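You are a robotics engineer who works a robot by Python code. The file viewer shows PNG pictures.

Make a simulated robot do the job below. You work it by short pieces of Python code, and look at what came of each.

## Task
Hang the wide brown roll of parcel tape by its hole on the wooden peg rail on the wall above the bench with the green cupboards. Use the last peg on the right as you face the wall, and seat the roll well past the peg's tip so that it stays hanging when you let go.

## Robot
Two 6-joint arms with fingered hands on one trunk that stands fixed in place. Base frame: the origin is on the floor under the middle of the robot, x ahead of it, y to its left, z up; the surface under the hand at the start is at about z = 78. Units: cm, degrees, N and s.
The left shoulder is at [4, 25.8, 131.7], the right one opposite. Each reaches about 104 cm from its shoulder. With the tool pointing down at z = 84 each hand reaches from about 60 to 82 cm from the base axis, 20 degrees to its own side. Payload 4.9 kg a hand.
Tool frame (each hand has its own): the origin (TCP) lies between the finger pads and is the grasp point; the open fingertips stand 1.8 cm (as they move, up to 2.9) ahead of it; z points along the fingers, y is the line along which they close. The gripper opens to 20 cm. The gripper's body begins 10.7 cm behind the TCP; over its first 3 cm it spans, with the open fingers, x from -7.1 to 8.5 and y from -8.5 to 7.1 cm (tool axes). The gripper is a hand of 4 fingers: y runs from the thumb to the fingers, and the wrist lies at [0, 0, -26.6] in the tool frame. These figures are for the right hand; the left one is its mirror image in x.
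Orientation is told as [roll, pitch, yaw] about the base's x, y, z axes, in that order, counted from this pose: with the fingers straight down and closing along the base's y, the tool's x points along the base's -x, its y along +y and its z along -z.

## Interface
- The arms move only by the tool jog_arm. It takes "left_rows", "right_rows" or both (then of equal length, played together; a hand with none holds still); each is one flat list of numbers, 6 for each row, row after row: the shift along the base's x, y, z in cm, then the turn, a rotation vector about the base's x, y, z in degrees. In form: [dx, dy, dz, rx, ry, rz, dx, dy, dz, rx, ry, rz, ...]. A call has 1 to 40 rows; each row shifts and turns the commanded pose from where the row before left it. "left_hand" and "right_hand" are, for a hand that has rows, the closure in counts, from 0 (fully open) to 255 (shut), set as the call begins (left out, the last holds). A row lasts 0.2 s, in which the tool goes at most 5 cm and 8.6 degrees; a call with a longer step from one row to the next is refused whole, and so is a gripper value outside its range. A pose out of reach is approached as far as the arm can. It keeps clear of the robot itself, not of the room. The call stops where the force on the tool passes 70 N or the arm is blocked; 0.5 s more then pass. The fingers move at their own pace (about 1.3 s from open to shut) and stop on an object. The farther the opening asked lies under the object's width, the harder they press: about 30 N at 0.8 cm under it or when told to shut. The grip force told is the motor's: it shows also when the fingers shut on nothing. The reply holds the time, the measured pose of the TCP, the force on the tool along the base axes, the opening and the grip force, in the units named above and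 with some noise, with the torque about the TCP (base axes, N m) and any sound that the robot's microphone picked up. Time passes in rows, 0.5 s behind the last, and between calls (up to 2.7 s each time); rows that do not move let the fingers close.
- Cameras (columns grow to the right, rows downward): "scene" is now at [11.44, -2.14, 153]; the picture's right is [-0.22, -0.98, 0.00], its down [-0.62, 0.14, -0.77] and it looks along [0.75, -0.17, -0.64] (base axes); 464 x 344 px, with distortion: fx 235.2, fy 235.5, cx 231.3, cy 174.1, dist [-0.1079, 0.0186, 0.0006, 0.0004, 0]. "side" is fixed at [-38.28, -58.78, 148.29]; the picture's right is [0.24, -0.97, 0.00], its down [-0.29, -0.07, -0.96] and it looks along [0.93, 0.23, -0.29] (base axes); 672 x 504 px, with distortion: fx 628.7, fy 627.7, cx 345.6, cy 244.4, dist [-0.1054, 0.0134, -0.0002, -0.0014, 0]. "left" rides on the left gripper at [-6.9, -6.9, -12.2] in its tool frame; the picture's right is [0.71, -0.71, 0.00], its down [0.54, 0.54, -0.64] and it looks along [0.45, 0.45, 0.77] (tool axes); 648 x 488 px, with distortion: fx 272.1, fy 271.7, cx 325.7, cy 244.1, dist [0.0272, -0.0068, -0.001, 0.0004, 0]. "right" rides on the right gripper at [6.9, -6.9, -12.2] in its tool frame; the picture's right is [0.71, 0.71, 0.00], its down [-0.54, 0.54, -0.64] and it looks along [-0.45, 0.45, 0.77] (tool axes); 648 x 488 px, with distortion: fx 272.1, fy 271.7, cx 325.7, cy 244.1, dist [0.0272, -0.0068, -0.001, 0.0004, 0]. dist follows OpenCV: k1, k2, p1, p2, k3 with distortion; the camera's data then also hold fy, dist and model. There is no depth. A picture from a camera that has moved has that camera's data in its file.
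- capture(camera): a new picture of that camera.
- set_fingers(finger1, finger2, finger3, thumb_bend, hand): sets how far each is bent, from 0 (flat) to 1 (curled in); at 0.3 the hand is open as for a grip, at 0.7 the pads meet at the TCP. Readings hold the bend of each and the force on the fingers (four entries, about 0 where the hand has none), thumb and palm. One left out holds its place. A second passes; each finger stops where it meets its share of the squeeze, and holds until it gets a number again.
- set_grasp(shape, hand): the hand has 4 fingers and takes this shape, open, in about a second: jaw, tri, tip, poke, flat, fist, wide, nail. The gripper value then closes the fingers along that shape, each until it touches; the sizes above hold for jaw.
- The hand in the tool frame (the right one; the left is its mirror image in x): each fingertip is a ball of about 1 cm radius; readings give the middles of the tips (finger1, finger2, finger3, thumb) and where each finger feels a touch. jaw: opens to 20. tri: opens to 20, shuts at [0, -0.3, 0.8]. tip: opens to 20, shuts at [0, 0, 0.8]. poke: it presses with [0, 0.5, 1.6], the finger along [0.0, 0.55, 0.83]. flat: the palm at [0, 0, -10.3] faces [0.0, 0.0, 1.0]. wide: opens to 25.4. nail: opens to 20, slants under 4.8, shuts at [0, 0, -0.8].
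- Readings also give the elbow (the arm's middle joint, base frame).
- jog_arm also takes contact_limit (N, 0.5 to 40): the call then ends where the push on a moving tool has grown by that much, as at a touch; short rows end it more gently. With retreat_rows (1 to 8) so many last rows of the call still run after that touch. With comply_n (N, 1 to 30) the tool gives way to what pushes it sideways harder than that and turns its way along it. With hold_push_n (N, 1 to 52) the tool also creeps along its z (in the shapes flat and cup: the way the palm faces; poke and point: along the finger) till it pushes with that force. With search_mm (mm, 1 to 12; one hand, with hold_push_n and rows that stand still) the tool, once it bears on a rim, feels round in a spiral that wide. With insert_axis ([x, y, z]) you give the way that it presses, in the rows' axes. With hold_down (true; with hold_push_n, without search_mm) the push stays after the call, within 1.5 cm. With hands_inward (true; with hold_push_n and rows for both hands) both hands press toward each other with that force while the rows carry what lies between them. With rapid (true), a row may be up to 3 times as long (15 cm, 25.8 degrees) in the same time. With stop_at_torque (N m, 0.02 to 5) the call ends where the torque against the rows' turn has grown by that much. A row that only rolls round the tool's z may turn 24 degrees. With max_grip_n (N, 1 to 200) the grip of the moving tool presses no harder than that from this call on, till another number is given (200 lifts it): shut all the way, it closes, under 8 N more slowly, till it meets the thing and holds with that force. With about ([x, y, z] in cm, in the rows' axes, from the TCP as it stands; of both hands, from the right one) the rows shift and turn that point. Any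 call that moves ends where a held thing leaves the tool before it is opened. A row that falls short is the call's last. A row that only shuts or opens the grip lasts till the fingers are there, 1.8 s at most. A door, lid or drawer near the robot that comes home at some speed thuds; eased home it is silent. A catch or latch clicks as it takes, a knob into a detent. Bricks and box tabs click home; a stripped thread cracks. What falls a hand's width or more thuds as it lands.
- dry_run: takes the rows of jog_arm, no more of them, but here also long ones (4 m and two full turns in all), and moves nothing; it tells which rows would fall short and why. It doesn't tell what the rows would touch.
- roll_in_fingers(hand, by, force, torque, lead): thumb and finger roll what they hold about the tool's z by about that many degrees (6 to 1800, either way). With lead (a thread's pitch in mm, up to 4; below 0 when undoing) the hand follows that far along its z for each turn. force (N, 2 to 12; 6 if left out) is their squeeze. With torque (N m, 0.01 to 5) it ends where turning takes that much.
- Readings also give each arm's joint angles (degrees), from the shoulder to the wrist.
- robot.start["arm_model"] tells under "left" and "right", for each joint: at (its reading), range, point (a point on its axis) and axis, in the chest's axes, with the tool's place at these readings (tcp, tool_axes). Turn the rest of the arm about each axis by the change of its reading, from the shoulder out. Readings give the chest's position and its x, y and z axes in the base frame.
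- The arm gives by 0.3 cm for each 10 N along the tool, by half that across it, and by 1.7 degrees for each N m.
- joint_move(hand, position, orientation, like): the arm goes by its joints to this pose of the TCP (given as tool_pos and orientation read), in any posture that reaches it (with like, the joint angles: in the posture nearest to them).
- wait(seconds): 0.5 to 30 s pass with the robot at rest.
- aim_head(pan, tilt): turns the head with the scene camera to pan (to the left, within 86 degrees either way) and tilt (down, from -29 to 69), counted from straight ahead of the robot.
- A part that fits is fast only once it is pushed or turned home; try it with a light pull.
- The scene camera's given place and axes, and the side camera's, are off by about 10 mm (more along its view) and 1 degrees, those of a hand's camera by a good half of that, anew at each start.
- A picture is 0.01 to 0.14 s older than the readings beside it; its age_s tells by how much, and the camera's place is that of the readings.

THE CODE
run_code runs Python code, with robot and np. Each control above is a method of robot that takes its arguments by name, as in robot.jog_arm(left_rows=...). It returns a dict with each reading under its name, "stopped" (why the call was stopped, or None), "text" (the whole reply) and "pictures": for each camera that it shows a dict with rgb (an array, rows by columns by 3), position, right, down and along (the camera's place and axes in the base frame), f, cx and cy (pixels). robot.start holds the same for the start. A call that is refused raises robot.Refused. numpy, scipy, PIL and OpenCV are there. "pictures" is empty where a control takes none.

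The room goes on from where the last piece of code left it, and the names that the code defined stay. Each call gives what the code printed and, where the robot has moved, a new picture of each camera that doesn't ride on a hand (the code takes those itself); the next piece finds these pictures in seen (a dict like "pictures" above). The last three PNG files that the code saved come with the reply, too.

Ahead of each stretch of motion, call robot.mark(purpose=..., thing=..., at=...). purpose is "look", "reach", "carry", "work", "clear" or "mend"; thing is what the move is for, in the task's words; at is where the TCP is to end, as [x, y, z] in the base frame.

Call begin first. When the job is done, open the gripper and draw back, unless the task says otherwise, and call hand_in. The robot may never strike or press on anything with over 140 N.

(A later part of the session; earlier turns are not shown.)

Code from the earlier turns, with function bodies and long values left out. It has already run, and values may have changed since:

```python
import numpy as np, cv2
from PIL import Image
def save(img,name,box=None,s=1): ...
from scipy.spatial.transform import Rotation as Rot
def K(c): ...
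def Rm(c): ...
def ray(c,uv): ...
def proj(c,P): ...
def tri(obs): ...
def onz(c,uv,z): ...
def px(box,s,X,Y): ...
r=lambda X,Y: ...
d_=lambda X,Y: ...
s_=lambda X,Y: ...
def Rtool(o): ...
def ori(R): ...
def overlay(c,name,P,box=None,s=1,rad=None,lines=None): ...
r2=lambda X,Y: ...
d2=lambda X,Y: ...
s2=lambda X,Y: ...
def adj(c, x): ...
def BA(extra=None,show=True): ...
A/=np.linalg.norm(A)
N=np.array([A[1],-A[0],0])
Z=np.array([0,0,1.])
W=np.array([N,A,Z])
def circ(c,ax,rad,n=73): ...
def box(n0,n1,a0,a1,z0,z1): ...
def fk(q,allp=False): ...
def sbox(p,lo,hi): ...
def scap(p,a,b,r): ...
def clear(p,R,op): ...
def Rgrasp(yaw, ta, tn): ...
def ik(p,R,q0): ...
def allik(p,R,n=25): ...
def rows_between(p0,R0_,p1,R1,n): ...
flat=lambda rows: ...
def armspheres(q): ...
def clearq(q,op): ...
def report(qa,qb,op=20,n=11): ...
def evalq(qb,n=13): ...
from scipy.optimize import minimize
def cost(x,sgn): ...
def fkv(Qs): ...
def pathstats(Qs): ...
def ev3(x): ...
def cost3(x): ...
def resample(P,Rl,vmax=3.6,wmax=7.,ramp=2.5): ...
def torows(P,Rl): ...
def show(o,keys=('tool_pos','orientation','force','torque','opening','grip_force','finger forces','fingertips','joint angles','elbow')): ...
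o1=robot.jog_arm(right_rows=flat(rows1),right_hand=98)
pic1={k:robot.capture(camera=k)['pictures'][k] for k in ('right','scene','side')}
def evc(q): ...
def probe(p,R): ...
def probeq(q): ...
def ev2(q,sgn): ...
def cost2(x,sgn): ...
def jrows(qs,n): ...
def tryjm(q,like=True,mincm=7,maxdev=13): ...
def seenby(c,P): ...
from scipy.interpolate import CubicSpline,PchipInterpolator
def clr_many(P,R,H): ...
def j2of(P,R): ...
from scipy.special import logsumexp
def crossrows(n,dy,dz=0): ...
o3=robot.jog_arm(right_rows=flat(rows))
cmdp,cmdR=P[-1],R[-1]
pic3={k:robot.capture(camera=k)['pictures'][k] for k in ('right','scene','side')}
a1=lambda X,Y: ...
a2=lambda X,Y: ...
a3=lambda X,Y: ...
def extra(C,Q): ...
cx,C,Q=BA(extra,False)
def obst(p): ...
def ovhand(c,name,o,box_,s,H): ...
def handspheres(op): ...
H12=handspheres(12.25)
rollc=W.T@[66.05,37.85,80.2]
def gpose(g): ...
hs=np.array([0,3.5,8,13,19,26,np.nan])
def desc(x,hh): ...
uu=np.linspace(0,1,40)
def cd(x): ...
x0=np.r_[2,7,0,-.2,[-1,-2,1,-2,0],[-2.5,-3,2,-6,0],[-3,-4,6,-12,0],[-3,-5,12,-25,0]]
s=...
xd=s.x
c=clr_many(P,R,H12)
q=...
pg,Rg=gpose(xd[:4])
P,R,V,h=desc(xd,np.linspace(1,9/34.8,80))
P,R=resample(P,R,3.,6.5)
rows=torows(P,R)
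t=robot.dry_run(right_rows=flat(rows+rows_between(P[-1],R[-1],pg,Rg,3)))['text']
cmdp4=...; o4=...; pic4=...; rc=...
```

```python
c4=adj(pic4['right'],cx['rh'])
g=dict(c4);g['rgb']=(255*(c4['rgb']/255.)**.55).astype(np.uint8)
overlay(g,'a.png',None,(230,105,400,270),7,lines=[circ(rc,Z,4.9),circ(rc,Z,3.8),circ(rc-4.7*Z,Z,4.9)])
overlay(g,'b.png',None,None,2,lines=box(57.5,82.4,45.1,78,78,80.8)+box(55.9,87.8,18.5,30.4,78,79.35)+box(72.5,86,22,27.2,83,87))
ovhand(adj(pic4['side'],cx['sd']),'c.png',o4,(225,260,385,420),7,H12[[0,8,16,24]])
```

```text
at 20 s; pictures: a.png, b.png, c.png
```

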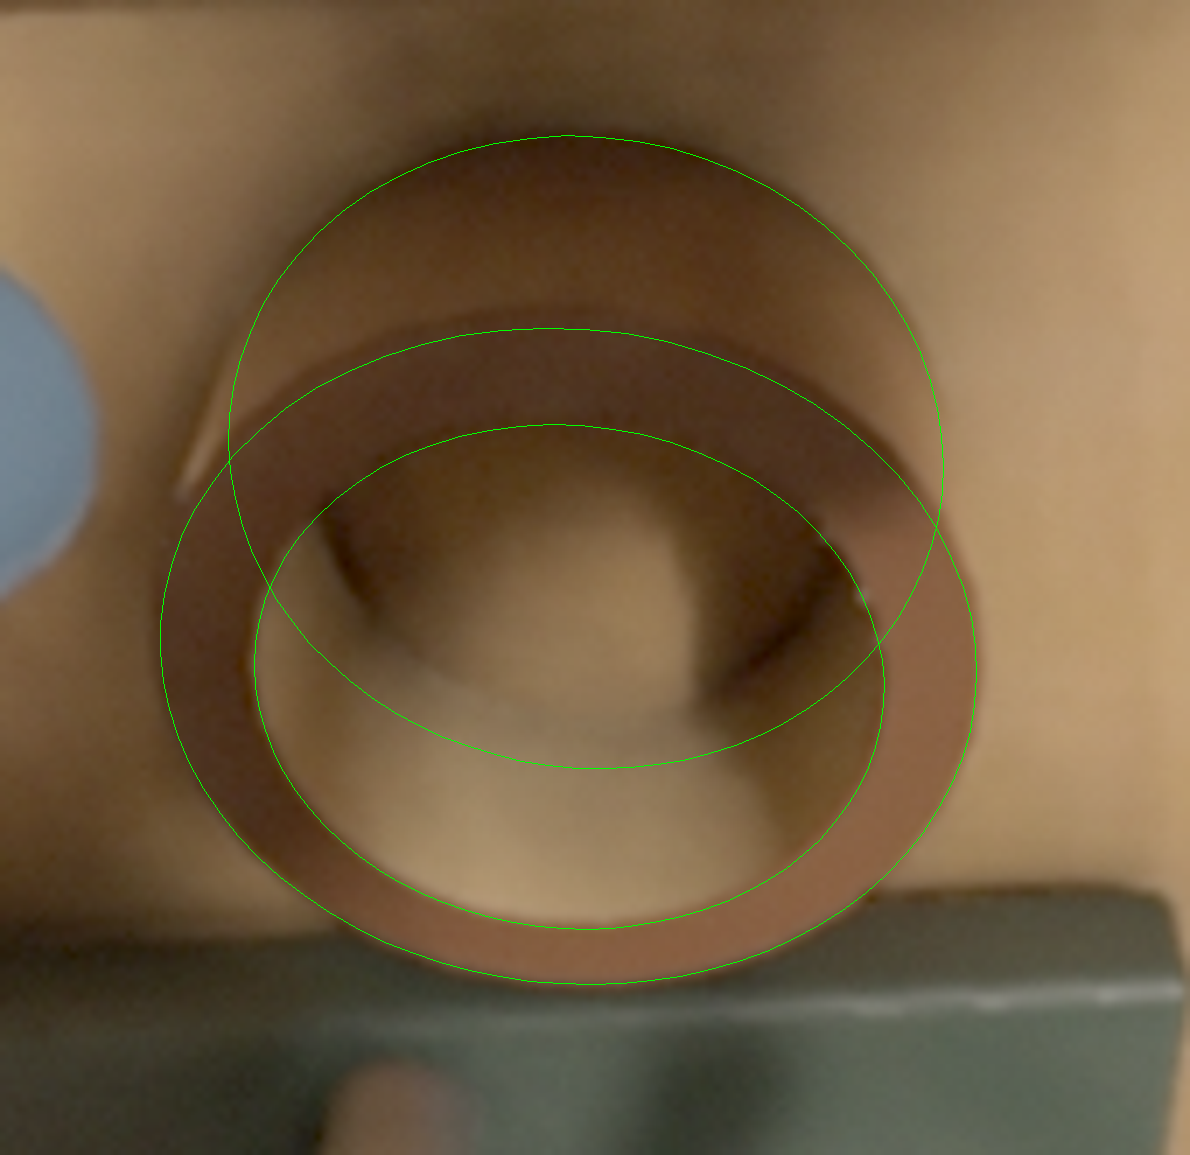

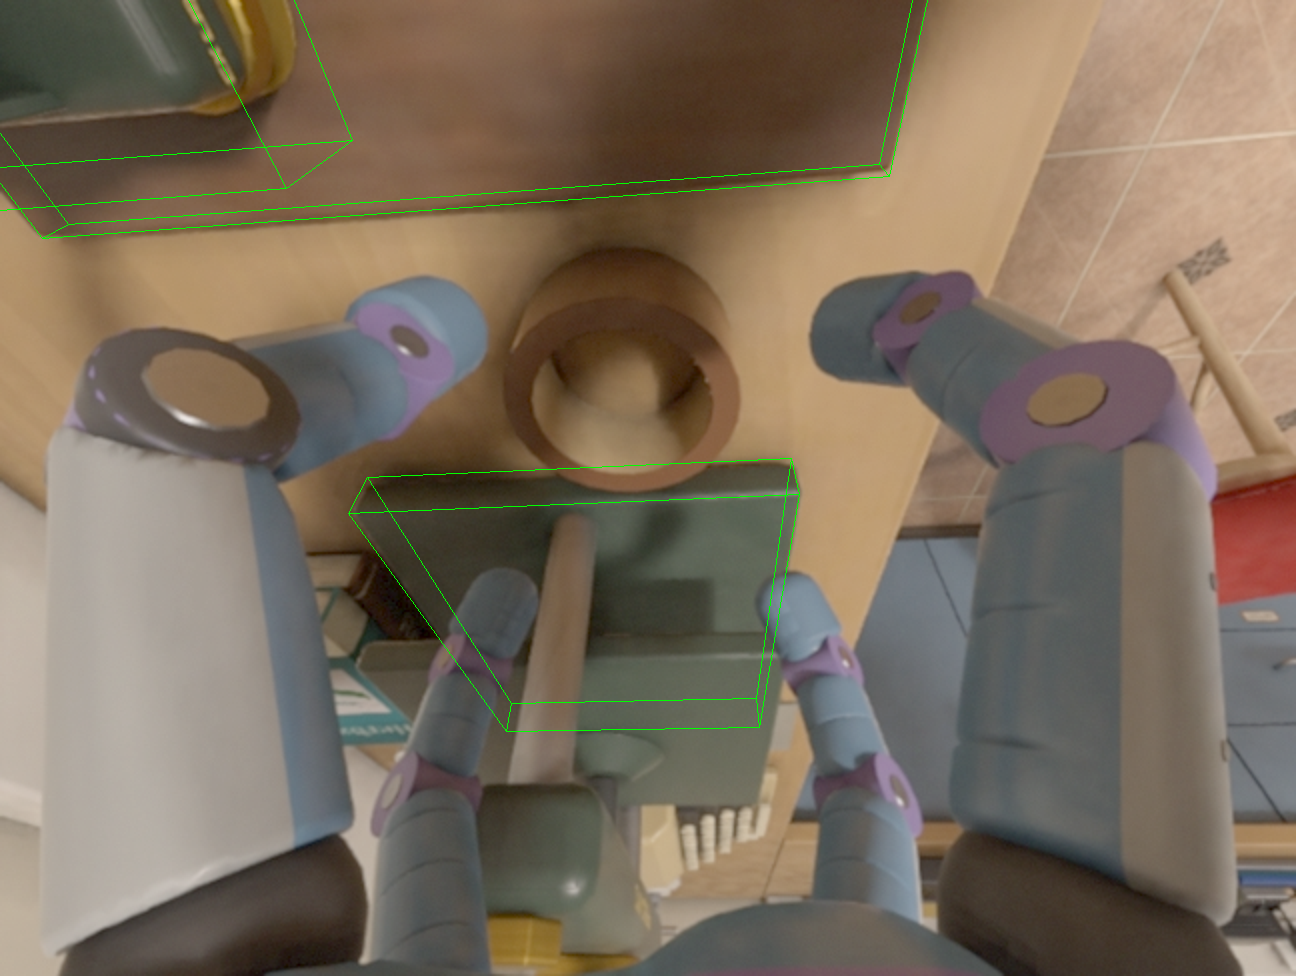

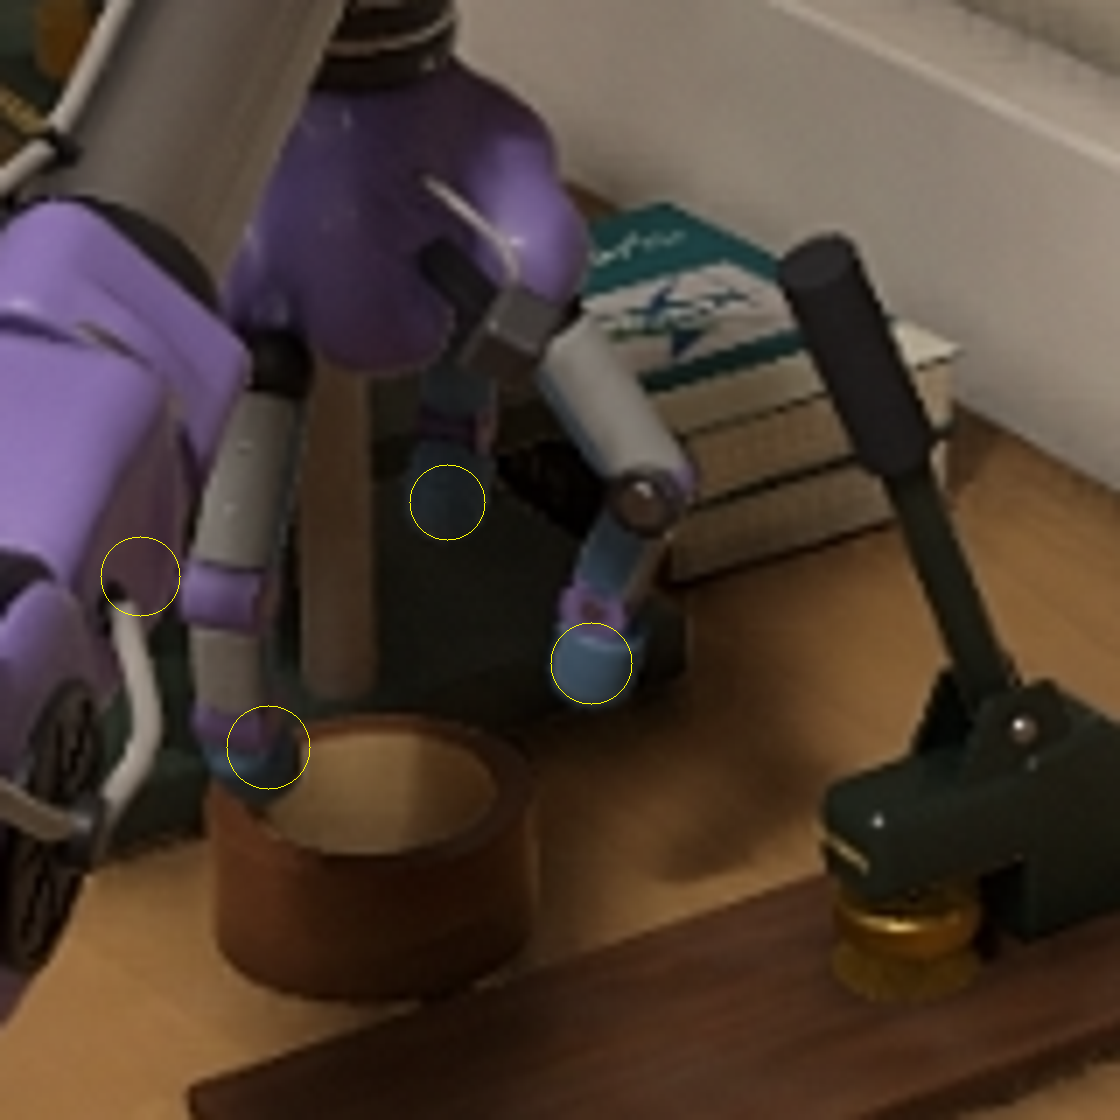

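```python
P,R,V,h=desc(xd,np.linspace(9/34.8,0,40));P=P+np.linspace(0,1,40)[:,None]*(W.T@[0,-.15,.25]);P[0]=cmdp4
P,R=resample(P,R,1.6,5.,1.5);rows=torows(P,R);print(len(rows),P[-1],{k:round(float(v.min()),1) for k,v in clr_many(P,R,H12).items() if v.min()<4})
robot.mark(purpose='reach',thing='wide brown roll of parcel tape',at=[float(x) for x in P[-1]])
o5=robot.jog_arm(right_rows=flat(rows),contact_limit=6);show(o5,('tool_pos','orientation','force','finger forces'))
cmdp5,cmdR5=P[-1],R[-1]
pic5={k:robot.capture(camera=k)['pictures'][k] for k in ('right',)}
save(pic5['right']['rgb'],'a.png',None,2)
if o5['stopped'] is None and max(o5['right_finger forces'])<1:
    o6=robot.jog_arm(right_rows=[0]*6,right_hand=255,max_grip_n=20);show(o6)
    pic6={k:robot.capture(camera=k)['pictures'][k] for k in ('right','scene','side')}
    save(pic6['right']['rgb'],'b.png',None,2);save(pic6['side']['rgb'],'c.png',(225,270,385,430),7)
```

```text
7 [ 74.34 -15.94  81.45] {'base': 1.0, 'post': 2.0, 'beam': 1.7, 'plat': 3.5, 'board': 0.9, 'bench': 1.0, 'lever': 3.7, 'emb': 1.4}
t 24.7 stopped None
  tool_pos [74.28, -15.82, 81.49]
  orientation [5.0, -2.6, -0.6]
  force [-0.6, 0.2, 0.0]
  finger forces [0.0, 0.0, 0.0, 0.0, 0.0, 0.0]
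["right joints allow a turn about the tool's z of: [220.0, -120.0]"]
t 26.4 stopped None
  tool_pos [74.27, -15.81, 81.46]
  orientation [5.0, -2.6, -0.6]
  force [0.9, -0.1, 0.1]
  torque [-0.02, 0.01, -0.01]
  opening 9.07
  grip_force 20.2
  finger forces [16.8, 17.4, 16.4, 0.0, 17.5, 0.0]
  fingertips [[5.64, 0.0, 0.79], [0.0, 5.49, 0.82], [-5.39, -0.02, 0.81], [0.05, -5.46, 0.84]]
  joint angles [46.9, -6.6, 0.0, 46.4, 35.8, -110.1, -49.2]
  elbow [33.11, -21.57, 108.52]
["right joints allow a turn about the tool's z of: [220.0, -120.0]"]
at 26 s; pictures: scene, side, a.png, b.png, c.png
```

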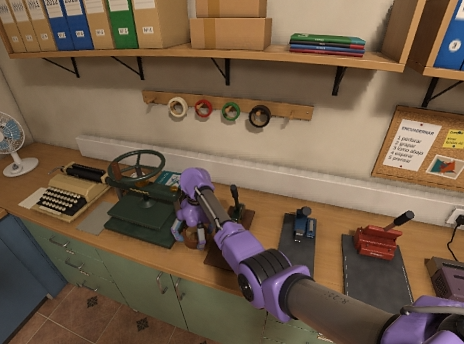

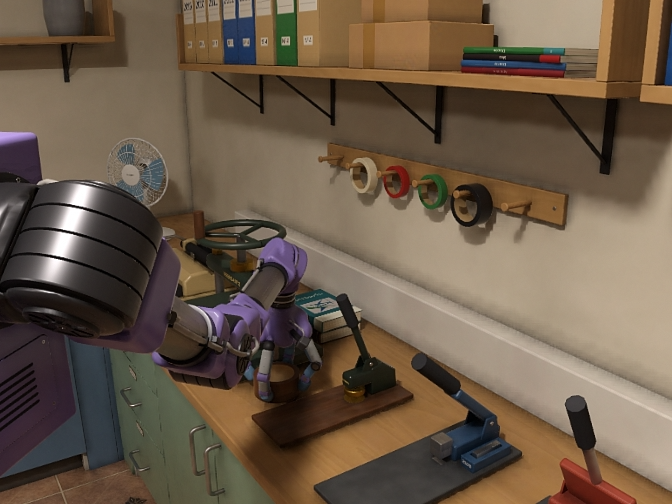

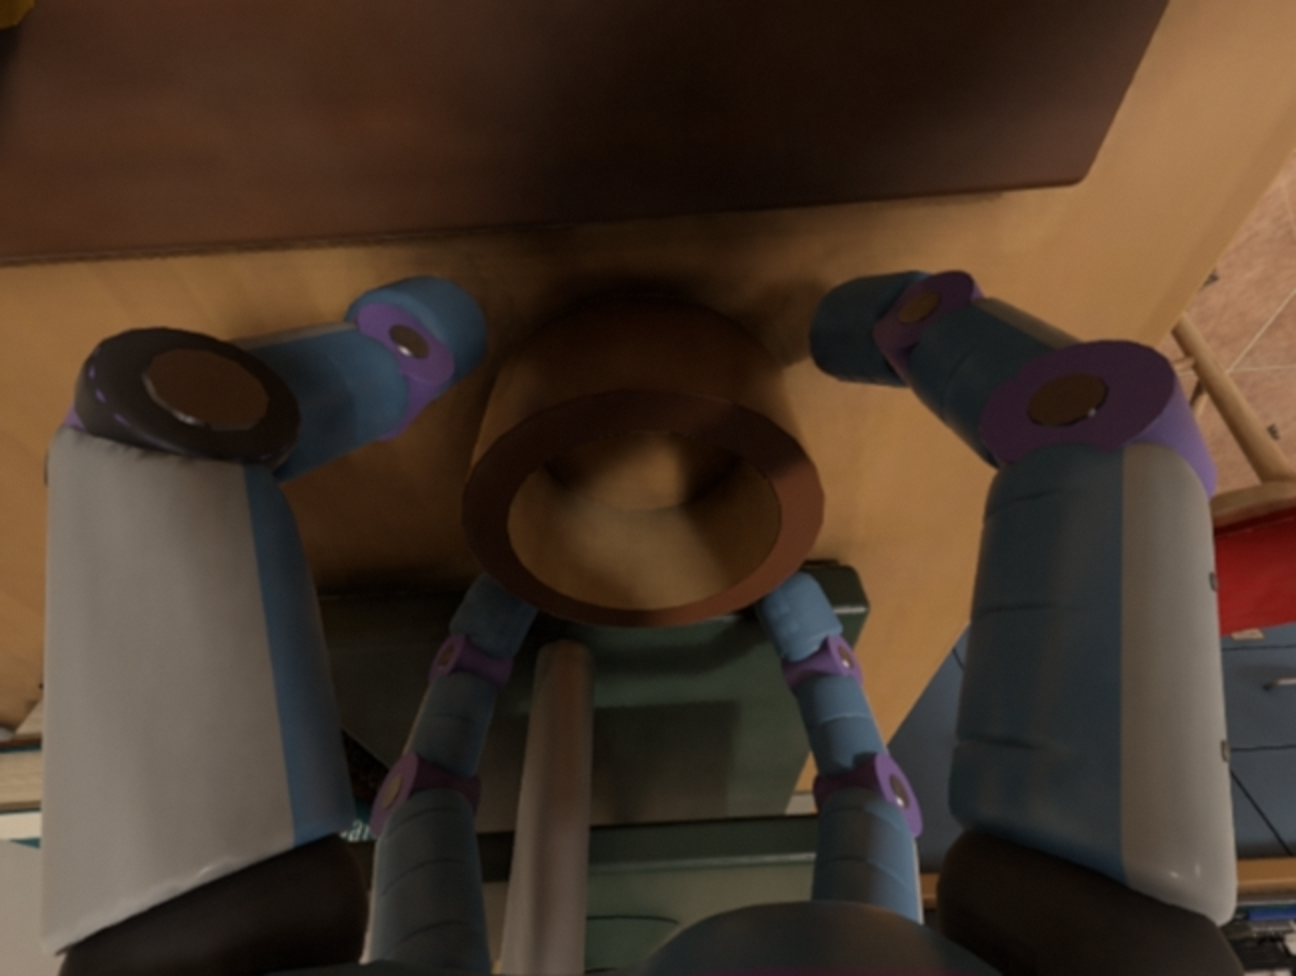

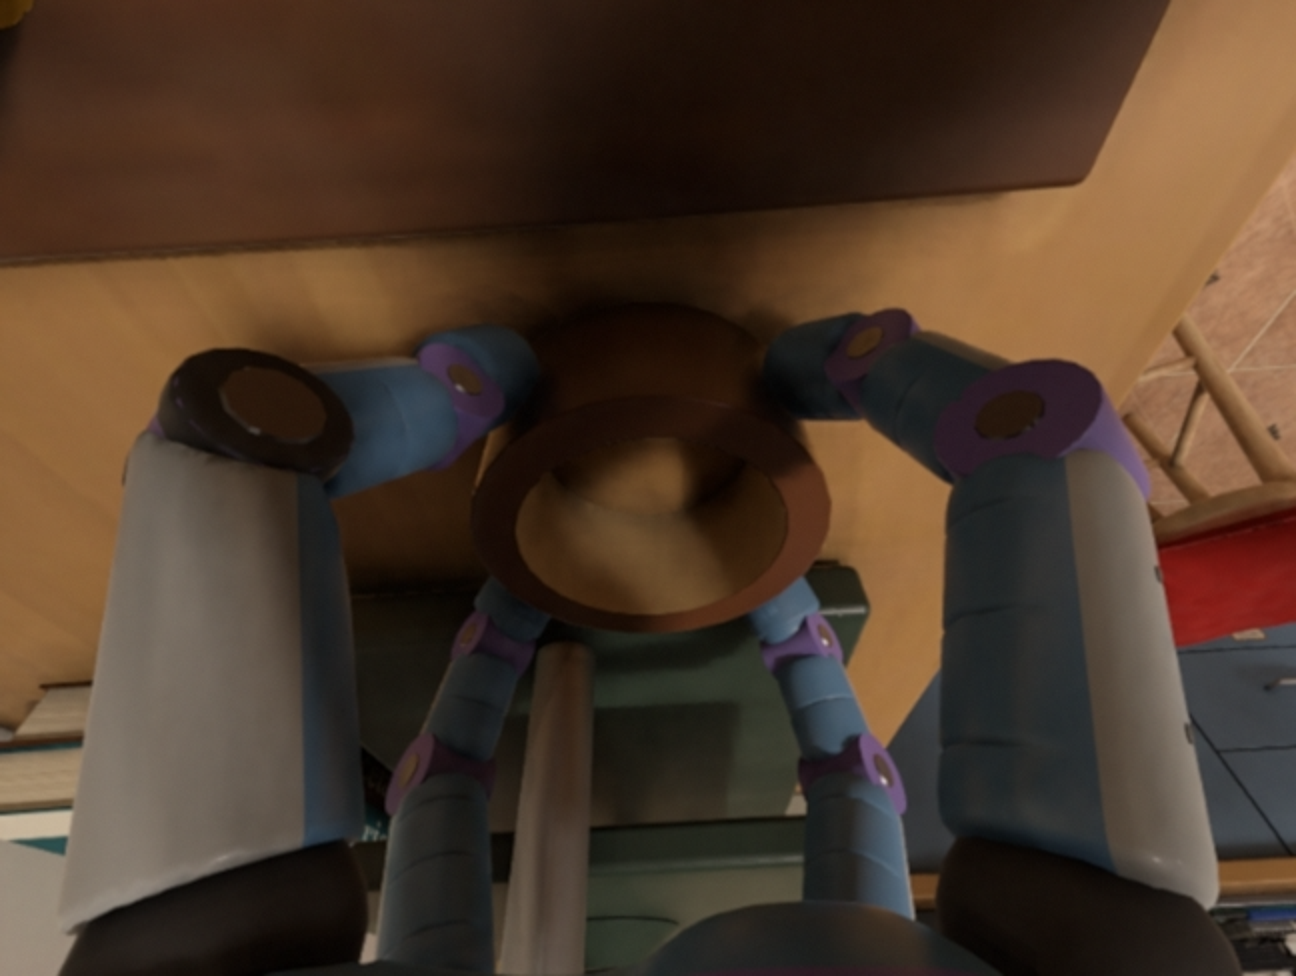

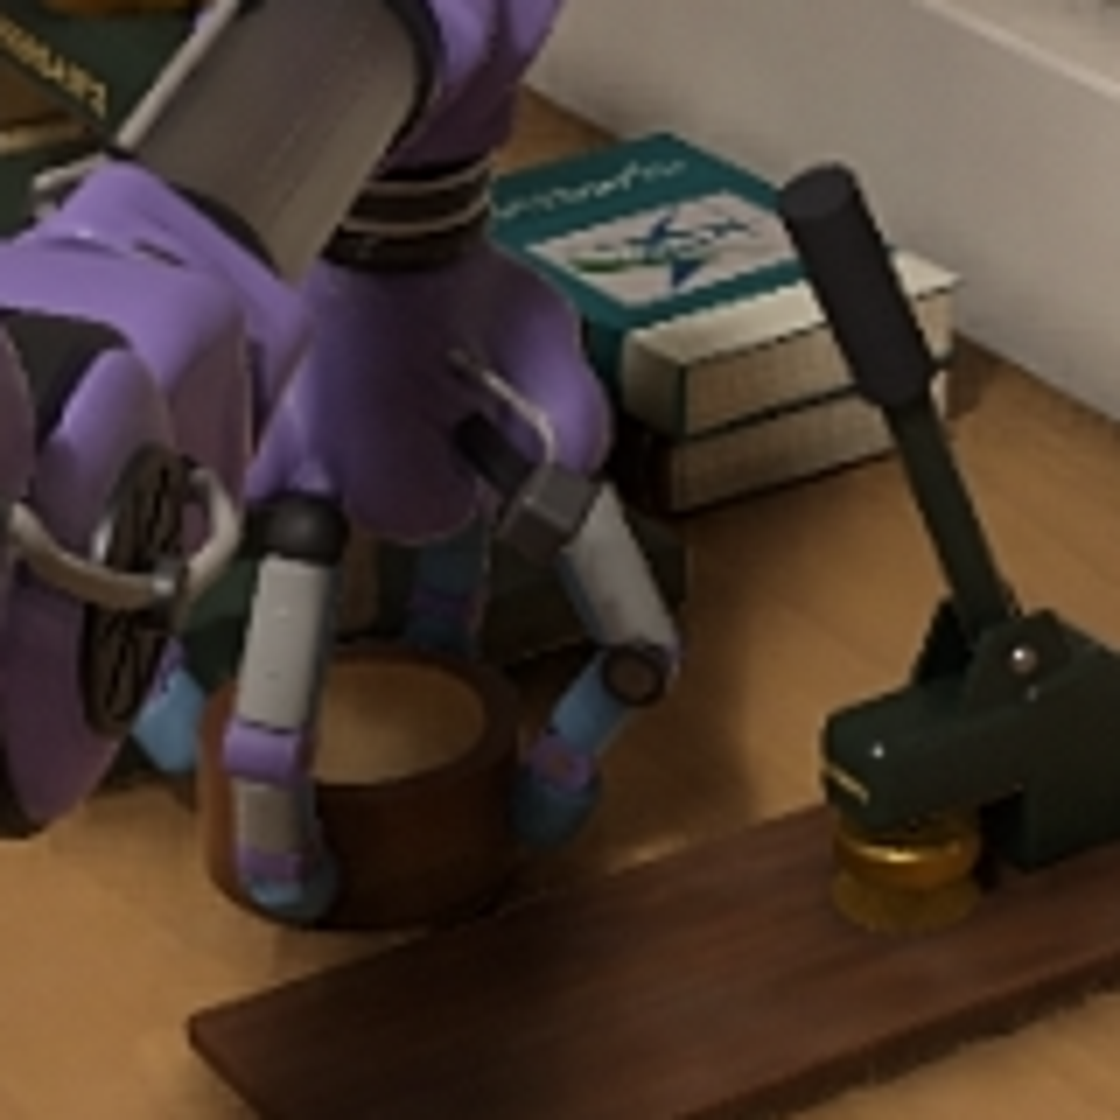

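```python
R6=Rtool(o6['right_orientation']);p6=np.array(o6['right_tool_pos'])
ax_t=R6.T@(-Z);cen_t=R6.T@(np.r_[(p6+R6@[.1,0,.8])[:2],80.4]-p6);print('roll axis, centre in tool',ax_t,cen_t)
def rollspheres():
    return np.array([np.r_[p,.7] for d in (-1.7,0,1.7) for p in circ(cen_t+d*ax_t,ax_t,4.3,17)[:-1]])
HR=np.vstack([handspheres(9.1),rollspheres()])
Rh=Rot.from_rotvec(-np.pi/2*A).as_matrix()@Rot.from_rotvec([0,0,3.7],degrees=True).as_matrix()@cmdR5
print('axis at peg',W@Rh@ax_t,'fingers',(W@Rh[:,:2]).T)
peg=np.array([100.7,9.3,120.1])
def hangpose(nfar,dz=-1.,da=0.):
    return W.T@[nfar-2.4,peg[1]+da,peg[2]+dz]-Rh@cen_t
pph=hangpose(96.7);print(pph,W@pph)
from scipy.interpolate import BSpline
rvh=W@Rot.from_matrix(Rh@cmdR5.T).as_rotvec(degrees=True);e_=W@(pph-cmdp5)
def carry(x,n=60):
    Cp=np.vstack([np.zeros(6),[0,-.2,3.5,0,0,0],np.array(x).reshape(-1,6),np.r_[e_-[5,0,0],rvh],np.r_[e_,rvh]]);m=len(Cp)
    kn=np.r_[[0]*3,np.linspace(0,1,m-2),[1]*3];v=BSpline(kn,Cp,3)(np.linspace(0,1,n))
    return cmdp5+v[:,:3]@W,Rot.from_rotvec(v[:,3:]@W,degrees=True).as_matrix()@cmdR5,Cp
def cc(x):
    P,R,Cp=carry(x,50);c=clr_many(P,R,HR);m=np.min([c[k] for k in ('post','beam','wheel','lever','plat','emb','blue','shelf')],0)
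    want=np.clip(2+(P[:,2]-84)*.15,2,5)
    L=np.linalg.norm(np.diff(P,axis=0),axis=1).sum();ang=np.degrees(Rot.from_matrix(R[1:]@R[:-1].transpose(0,2,1)).magnitude().sum())
    return L+.15*ang+3*(np.maximum(0,want-m)**2).sum()+2*(np.maximum(0,-9.5-j2of(P,R))**2).sum()+.02*(np.diff(Cp,2,axis=0)**2*[1,1,1,.1,.1,.1]).sum()
x0=np.array([[-1,-2,9,0,-2,0],[-3,-5,17,3,-8,0],[-2,-9,27,4,-25,0],[5,-18,35,3,-55,0],[14,-26,38,2,-80,2.]]).ravel()
s=minimize(cc,x0,method='L-BFGS-B',bounds=[(-12,25),(-32,2),(4,45),(-25,25),(-100,10),(-25,25)]*5,options=dict(maxiter=150,eps=.02));xc=s.x
P,R,Cp=carry(xc,200);print(Cp);P,R=resample(P,R,3.6,6.5,3);rows=torows(P,R);c=clr_many(P,R,HR);q=np.array(o6['right_joint angles'])
for i in range(len(P)):
    q,e=ik(P[i],R[i],q);ca=clearq(q,9)[1];k=min(ca,key=ca.get);print(W@P[i],q,round(e,2),{k:round(float(v[i]),1) for k,v in c.items() if v[i]<5},'arm',k,round(ca[k],1))
print(robot.dry_run(right_rows=flat(rows+[list(np.r_[N*11.3,0,0,0])]))['text'])
```

```text
roll axis, centre in tool [ 0.05 -0.09  1.  ] [ 0.11 -0.02  1.06]
axis at peg [ 1. -0.  0.] fingers [[ 0.05 -0.7  -0.71]
 [-0.09  0.7  -0.71]]
[ 75.75 -55.16 119.19] [ 93.24   9.3  119.19]
[[  0.     0.     0.     0.     0.     0.  ]
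 [  0.    -0.2    3.5    0.     0.     0.  ]
 [ -1.42  -5.66   8.35  -1.23 -10.59   3.05]
 [ -2.55 -14.72  13.33   0.69 -25.3    5.02]
 [ -1.67 -22.04  18.87   1.25 -43.86   5.69]
 [  4.89 -24.98  25.53  -0.92 -62.48   4.21]
 [ 13.98 -26.62  32.47  -2.59 -79.08   3.12]
 [ 22.17 -28.32  37.75  -2.91 -89.97   2.91]
 [ 27.17 -28.32  37.75  -2.91 -89.97   2.91]]
[66.07 37.62 81.45] [  46.92   -6.44    0.     46.31   35.85 -109.98  -49.34] 0.0 {'base': 2.1, 'post': 2.2, 'beam': 1.9, 'plat': 3.5, 'board': 2.0, 'bench': 0.1, 'emb': 1.4} arm lever 6.6
[66.05 37.52 82.28] [  46.62   -6.5     0.     48.03   36.7  -111.92  -48.37] 0.0 {'base': 2.4, 'post': 2.2, 'beam': 1.8, 'plat': 3.7, 'board': 2.1, 'bench': 0.9, 'emb': 1.3} arm lever 6.9
[65.92 36.9  84.16] [  44.86   -6.77    0.     53.74   38.17 -116.83  -46.2 ] 0.0 {'base': 3.2, 'post': 2.5, 'beam': 2.4, 'plat': 4.8, 'board': 2.3, 'bench': 2.7, 'emb': 1.7} arm lever 7.9
[65.51 35.11 86.66] [  40.44   -7.52    0.     64.76   38.75 -123.85  -44.07] 0.0 {'post': 3.5, 'beam': 3.1, 'board': 3.8, 'bench': 5.0, 'lever': 4.1, 'emb': 2.8} arm lever 9.5
[64.96 32.56 88.87] [  35.05   -8.53    0.     76.54   37.25 -129.03  -44.2 ] 0.0 {'lever': 3.0, 'emb': 2.9} arm lever 11.6
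[64.47 29.78 90.79] [  29.84   -9.45    0.     87.16   34.39 -131.53  -46.5 ] 0.0 {'lever': 3.1, 'emb': 3.6} arm lever 13.8
[64.09 26.89 92.58] [  24.87  -10.17    0.     96.74   30.54 -131.61  -50.46] 0.0 {'lever': 4.4, 'emb': 4.9} arm bench 13.9
[63.87 23.98 94.36] [  20.07  -10.76    0.    105.44   25.64 -129.36  -55.85] 0.0 {} arm bench 12.5
[63.9  21.15 96.24] [  15.45  -11.31    0.    113.22   19.58 -124.83  -62.4 ] 0.0 {'lever': 4.7} arm bench 11.4
[64.27 18.67 98.15] [  11.5   -11.65    0.    119.4    13.34 -118.82  -68.92] 0.0 {'lever': 4.3} arm bench 10.7
[ 65.11  16.65 100.11] [   8.51  -11.35    0.    123.8     7.77 -112.26  -74.38] 0.0 {'lever': 4.3} arm bench 10.1
[ 66.53  15.08 102.16] [   6.72  -10.01    0.    126.41    3.19 -105.86  -78.17] 0.0 {'lever': 4.8} arm bench 9.7
[ 68.49  13.9  104.33] [  6.07  -7.4    0.   127.45  -0.4  -99.97 -80.14] 0.0 {'lever': 5.0} arm bench 9.4
[ 70.87  13.   106.58] [  6.33  -3.62   0.   127.2   -3.12 -94.68 -80.5 ] 0.0 {} arm bench 9.2
[ 73.42  12.31 108.74] [  7.18   0.79   0.   126.04  -5.08 -90.08 -79.74] 0.0 {} arm bench 9.2
[ 76.07  11.73 110.82] [  8.41   5.46   0.   124.22  -6.61 -85.87 -78.38] 0.0 {'blue': 5.0} arm bench 9.6
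[ 78.79  11.19 112.82] [  9.87  10.09   0.   121.88  -8.   -81.75 -76.76] 0.0 {} arm bench 10.2
[ 81.56  10.65 114.75] [ 11.48  14.5    0.   119.11  -9.42 -77.55 -75.08] 0.0 {} arm bench 11.1
[ 84.41  10.12 116.55] [ 13.31  18.52   0.   115.81 -10.94 -73.19 -73.5 ] 0.0 {} arm bench 12.2
[ 87.46   9.66 118.03] [ 15.55  21.85   0.   111.72 -12.43 -68.73 -72.25] 0.0 {} arm blue 12.1
[ 90.43   9.38 118.92] [ 18.12  24.04   0.   107.17 -13.51 -64.73 -71.72] 0.0 {} arm blue 10.3
[ 92.4    9.3  119.17] [ 20.02  24.94   0.   103.87 -13.91 -62.34 -71.81] 0.0 {} arm blue 9.3
[ 93.24   9.3  119.19] [ 20.89  25.21   0.   102.38 -13.98 -61.39 -71.96] 0.0 {} arm blue 8.9
right hand would fall short: row 7, 8, 9, 10, 11, 12, 13, 14, 15, 16, 17 (row 7: the arm would meet the robot's body; short by 1.1 cm and 2.0 degrees; another posture of the arm reaches the last pose)
right fingertips at the last pose, as now bent (base frame): [[82.4, -66.3, 115.2], [87.0, -60.0, 115.3], [87.1, -60.2, 123.0], [82.6, -66.3, 123.0]]
at 26 s; pictures: scene, side
```

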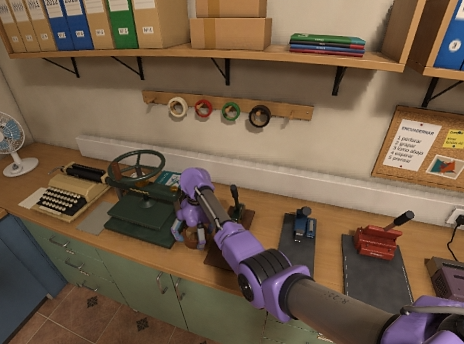

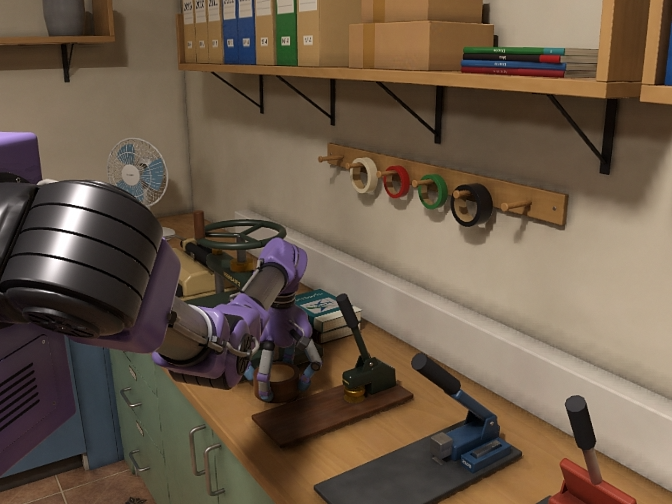

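```python
def j12(P,R):
    w=P-26.6*R[:,:,2]-np.array([4,-25.8,131.7]);D=np.linalg.norm(w,axis=1)
    l1,l2=37.3,38.5;d=(D**2+l1**2-l2**2)/(2*l1);j2=np.arcsin(np.clip(-w[:,1]/d,-1,1));f=np.sqrt(np.maximum(D**2-d**2,0))
    j1=np.arctan2(w[:,0],-w[:,2])-np.arctan2(f,d*np.cos(j2));return np.degrees(j1),np.degrees(j2)
def cc(x):
    P,R,Cp=carry(x,50);c=clr_many(P,R,HR);m=np.min([c[k] for k in ('post','beam','wheel','lever','plat','emb','blue','shelf')],0)
    want=np.clip(2+(P[:,2]-84)*.15,2,5);j1,j2=j12(P,R);lim=np.interp(j1,[0,12,24,36],[6,0,-5,-9.5])
    L=np.linalg.norm(np.diff(P,axis=0),axis=1).sum();ang=np.degrees(Rot.from_matrix(R[1:]@R[:-1].transpose(0,2,1)).magnitude().sum())
    return L+.15*ang+3*(np.maximum(0,want-m)**2).sum()+2*(np.maximum(0,lim-j2)**2).sum()+.02*(np.diff(Cp,2,axis=0)**2*[1,1,1,.1,.1,.1]).sum()
plans=[]
for x0 in (xc,np.array([[-1,-2,9,0,-2,0],[-3.5,-5,19,5,-8,0],[-3,-8,32,15,-20,0],[5,-18,39,5,-55,0],[14,-26,39,0,-80,2.]]).ravel()):
    s=minimize(cc,x0,method='L-BFGS-B',bounds=[(-12,25),(-32,2),(4,45),(-25,25),(-100,10),(-25,25)]*5,options=dict(maxiter=150,eps=.02))
    P,R,Cp=carry(s.x,200);print('cost',s.fun);P,R=resample(P,R,3.6,6.5,3);rows=torows(P,R);c=clr_many(P,R,HR);q=np.array(o6['right_joint angles']);plans.append((P,R,rows))
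    for i in range(0,len(P),2):
        q,e=ik(P[i],R[i],q);ca=clearq(q,9)[1];k=min(ca,key=ca.get);print(W@P[i],q,round(e,2),{k:round(float(v[i]),1) for k,v in c.items() if v[i]<5},'arm',k,round(ca[k],1))
    print(len(rows),robot.dry_run(right_rows=flat(rows+[list(np.r_[N*11.3,0,0,0])]))['text'].split('\n')[0])
```

```text
cost 86.44155152463104
[66.07 37.62 81.45] [  46.92   -6.44    0.     46.31   35.85 -109.98  -49.34] 0.0 {'base': 2.1, 'post': 2.2, 'beam': 1.9, 'plat': 3.5, 'board': 2.0, 'bench': 0.1, 'emb': 1.4} arm lever 6.6
[65.87 36.91 84.19] [  44.92   -6.7     0.     53.7    38.59 -117.01  -46.09] 0.0 {'base': 3.2, 'post': 2.4, 'beam': 2.4, 'plat': 4.8, 'board': 2.4, 'bench': 2.8, 'emb': 1.7} arm lever 7.8
[64.64 32.77 89.14] [  35.82   -7.78    0.     75.92   41.41 -130.99  -42.31] 0.0 {'beam': 4.9, 'lever': 3.1, 'emb': 3.3} arm lever 11.3
[63.56 27.31 93.24] [  26.77   -8.04    0.     95.87   41.22 -137.87  -44.51] 0.0 {'lever': 4.1} arm bench 14.3
[63.36 21.67 97.24] [  18.79   -6.67    0.    112.51   37.31 -136.55  -51.95] 0.0 {'lever': 4.9} arm bench 11.8
[ 64.79  16.93 101.36] [  12.56   -3.69    0.    124.14   28.48 -126.91  -62.74] 0.0 {'lever': 4.6} arm bench 10.2
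[ 68.19  14.1  105.16] [   9.56    0.91    0.    128.41   18.61 -113.64  -70.84] 0.0 {} arm bench 9.6
[ 72.97  12.33 108.94] [  8.85   7.15   0.   127.68   9.28 -99.57 -74.75] 0.0 {} arm bench 9.8
[ 78.54  11.04 112.8 ] [ 10.1   14.17   0.   123.35   0.59 -86.23 -74.96] 0.0 {} arm bench 10.8
[ 84.3   10.01 116.5 ] [ 13.11  20.13   0.   116.58  -7.55 -74.51 -73.26] 0.0 {} arm bench 12.5
[ 90.4    9.37 118.91] [ 18.05  24.19   0.   107.29 -13.17 -64.84 -71.75] 0.0 {} arm blue 10.3
[ 93.24   9.3  119.19] [ 20.89  25.21   0.   102.38 -13.98 -61.39 -71.96] 0.0 {} arm blue 8.9
22 every row is in reach
cost 86.49179548958851
[66.07 37.62 81.45] [  46.92   -6.44    0.     46.31   35.85 -109.98  -49.34] 0.0 {'base': 2.1, 'post': 2.2, 'beam': 1.9, 'plat': 3.5, 'board': 2.0, 'bench': 0.1, 'emb': 1.4} arm lever 6.6
[65.85 36.91 84.2 ] [  44.93   -6.69    0.     53.7    38.7  -117.09  -46.01] 0.0 {'base': 3.2, 'post': 2.5, 'beam': 2.4, 'plat': 4.8, 'board': 2.4, 'bench': 2.8, 'emb': 1.6} arm lever 7.8
[64.54 32.83 89.23] [  36.23   -7.68    0.     75.45   42.44 -131.78  -41.35] 0.0 {'beam': 4.8, 'lever': 3.2, 'emb': 3.4} arm lever 11.3
[63.36 27.48 93.5 ] [  27.76   -8.07    0.     94.97   43.37 -140.4   -42.04] 0.0 {'lever': 4.0} arm bench 14.7
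[63.11 21.94 97.67] [  20.47   -7.2     0.    111.33   39.81 -140.93  -48.65] 0.0 {'lever': 5.0} arm bench 12.3
[ 64.55  17.18 101.94] [  14.73   -5.03    0.    123.11   29.74 -131.79  -60.61] 0.0 {'lever': 4.7} arm bench 10.7
[ 67.98  14.33 105.69] [  11.76   -0.84    0.    127.67   19.04 -117.97  -70.24] 0.0 {} arm bench 10.0
[ 72.76  12.53 109.3 ] [  10.63    5.59    0.    127.32    9.87 -103.09  -75.05] 0.0 {} arm bench 9.9
[ 78.37  11.16 113.03] [ 11.13  13.33   0.   123.39   1.45 -88.47 -75.57] 0.0 {} arm bench 10.8
[ 84.22  10.05 116.62] [ 13.46  19.9    0.   116.71  -7.01 -75.37 -73.67] 0.0 {} arm bench 12.5
[ 90.38   9.37 118.93] [ 18.08  24.17   0.   107.33 -13.11 -64.92 -71.8 ] 0.0 {} arm blue 10.4
[ 93.24   9.3  119.19] [ 20.89  25.21   0.   102.38 -13.98 -61.39 -71.96] 0.0 {} arm blue 8.9
22 every row is in reach
at 26 s; pictures: scene, side
```

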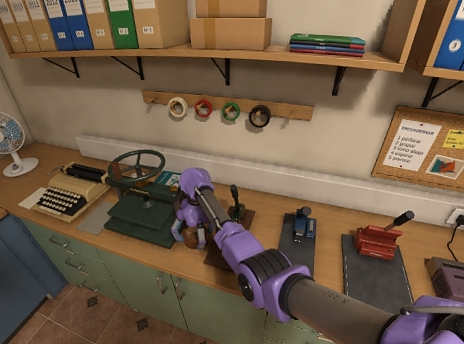

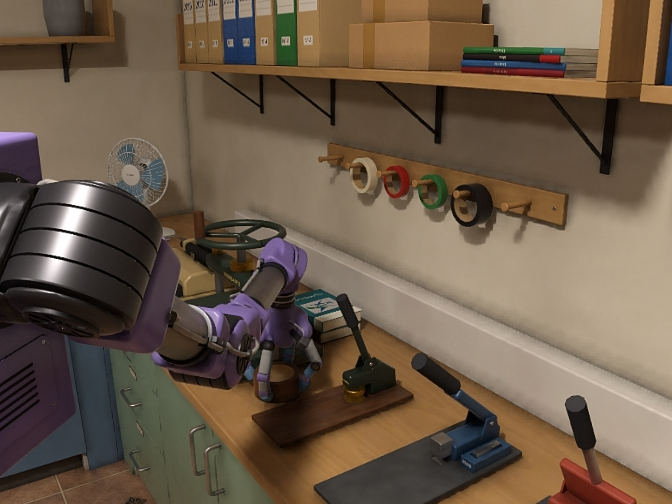

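```python
P,R,Cp=carry(s.x,200);P,R=resample(P,R,3.1,6.,3.5);rows=torows(P,R)
t=robot.dry_run(right_rows=flat(rows))['text'];print(len(rows),t.split('\n')[0])
if t.startswith('every row'):
    robot.mark(purpose='carry',thing='wide brown roll of parcel tape',at=[float(x) for x in hangpose(107.8,-3.2)])
    o7=robot.jog_arm(right_rows=flat(rows));show(o7);cmdp7,cmdR7=P[-1],R[-1];print(cmdp7,ori(cmdR7))
    pic7={k:robot.capture(camera=k)['pictures'][k] for k in ('right','scene','side')}
    p7=np.array(o7['right_tool_pos']);R7=Rtool(o7['right_orientation'])
    def rolllines(p,R):
        c=p+R@cen_t;a=R@ax_t;return [circ(c+d*a,a,r_) for d in (-2.4,2.4) for r_ in (4.9,3.8)]
    pegl=[circ(W.T@peg,N,.85),np.array([W.T@peg,W.T@(peg+[7.7,0,0])])]+box(108.4,108.5,1.45,30,117.05,122.9)
    overlay(adj(pic7['right'],cx['rh']),'a.png',None,None,2,lines=rolllines(p7,R7)+pegl)
    overlay(adj(pic7['side'],cx['sd']),'b.png',None,(400,140,600,280),6,lines=rolllines(p7,R7)+pegl)
    overlay(adj(pic7['scene'],cx['sc']),'c.png',None,(235,85,345,175),10,lines=rolllines(p7,R7)+pegl)
```

```text
25 every row is in reach
t 31.8 stopped None
  tool_pos [75.61, -55.32, 119.21]
  orientation [-87.8, -45.1, 51.9]
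  force [-0.7, 0.6, -1.7]
  torque [0.02, 0.02, 0.0]
  opening 9.05
  grip_force 19.8
  finger forces [17.8, 20.6, 17.7, 0.0, 17.9, 0.0]
  fingertips [[5.5, 0.12, 0.79], [0.09, 5.63, 0.8], [-5.39, -0.02, 0.81], [0.05, -5.46, 0.84]]
  joint angles [20.9, 25.3, 0.0, 102.4, -14.0, -61.4, -72.0]
  elbow [19.08, -41.77, 101.24]
["right joints allow a turn about the tool's z of: [240.0, -100.0]"]
[ 75.75 -55.16 119.19] [-87.64 -45.12  51.94]
at 32 s; pictures: scene, side, a.png, b.png, c.png
```

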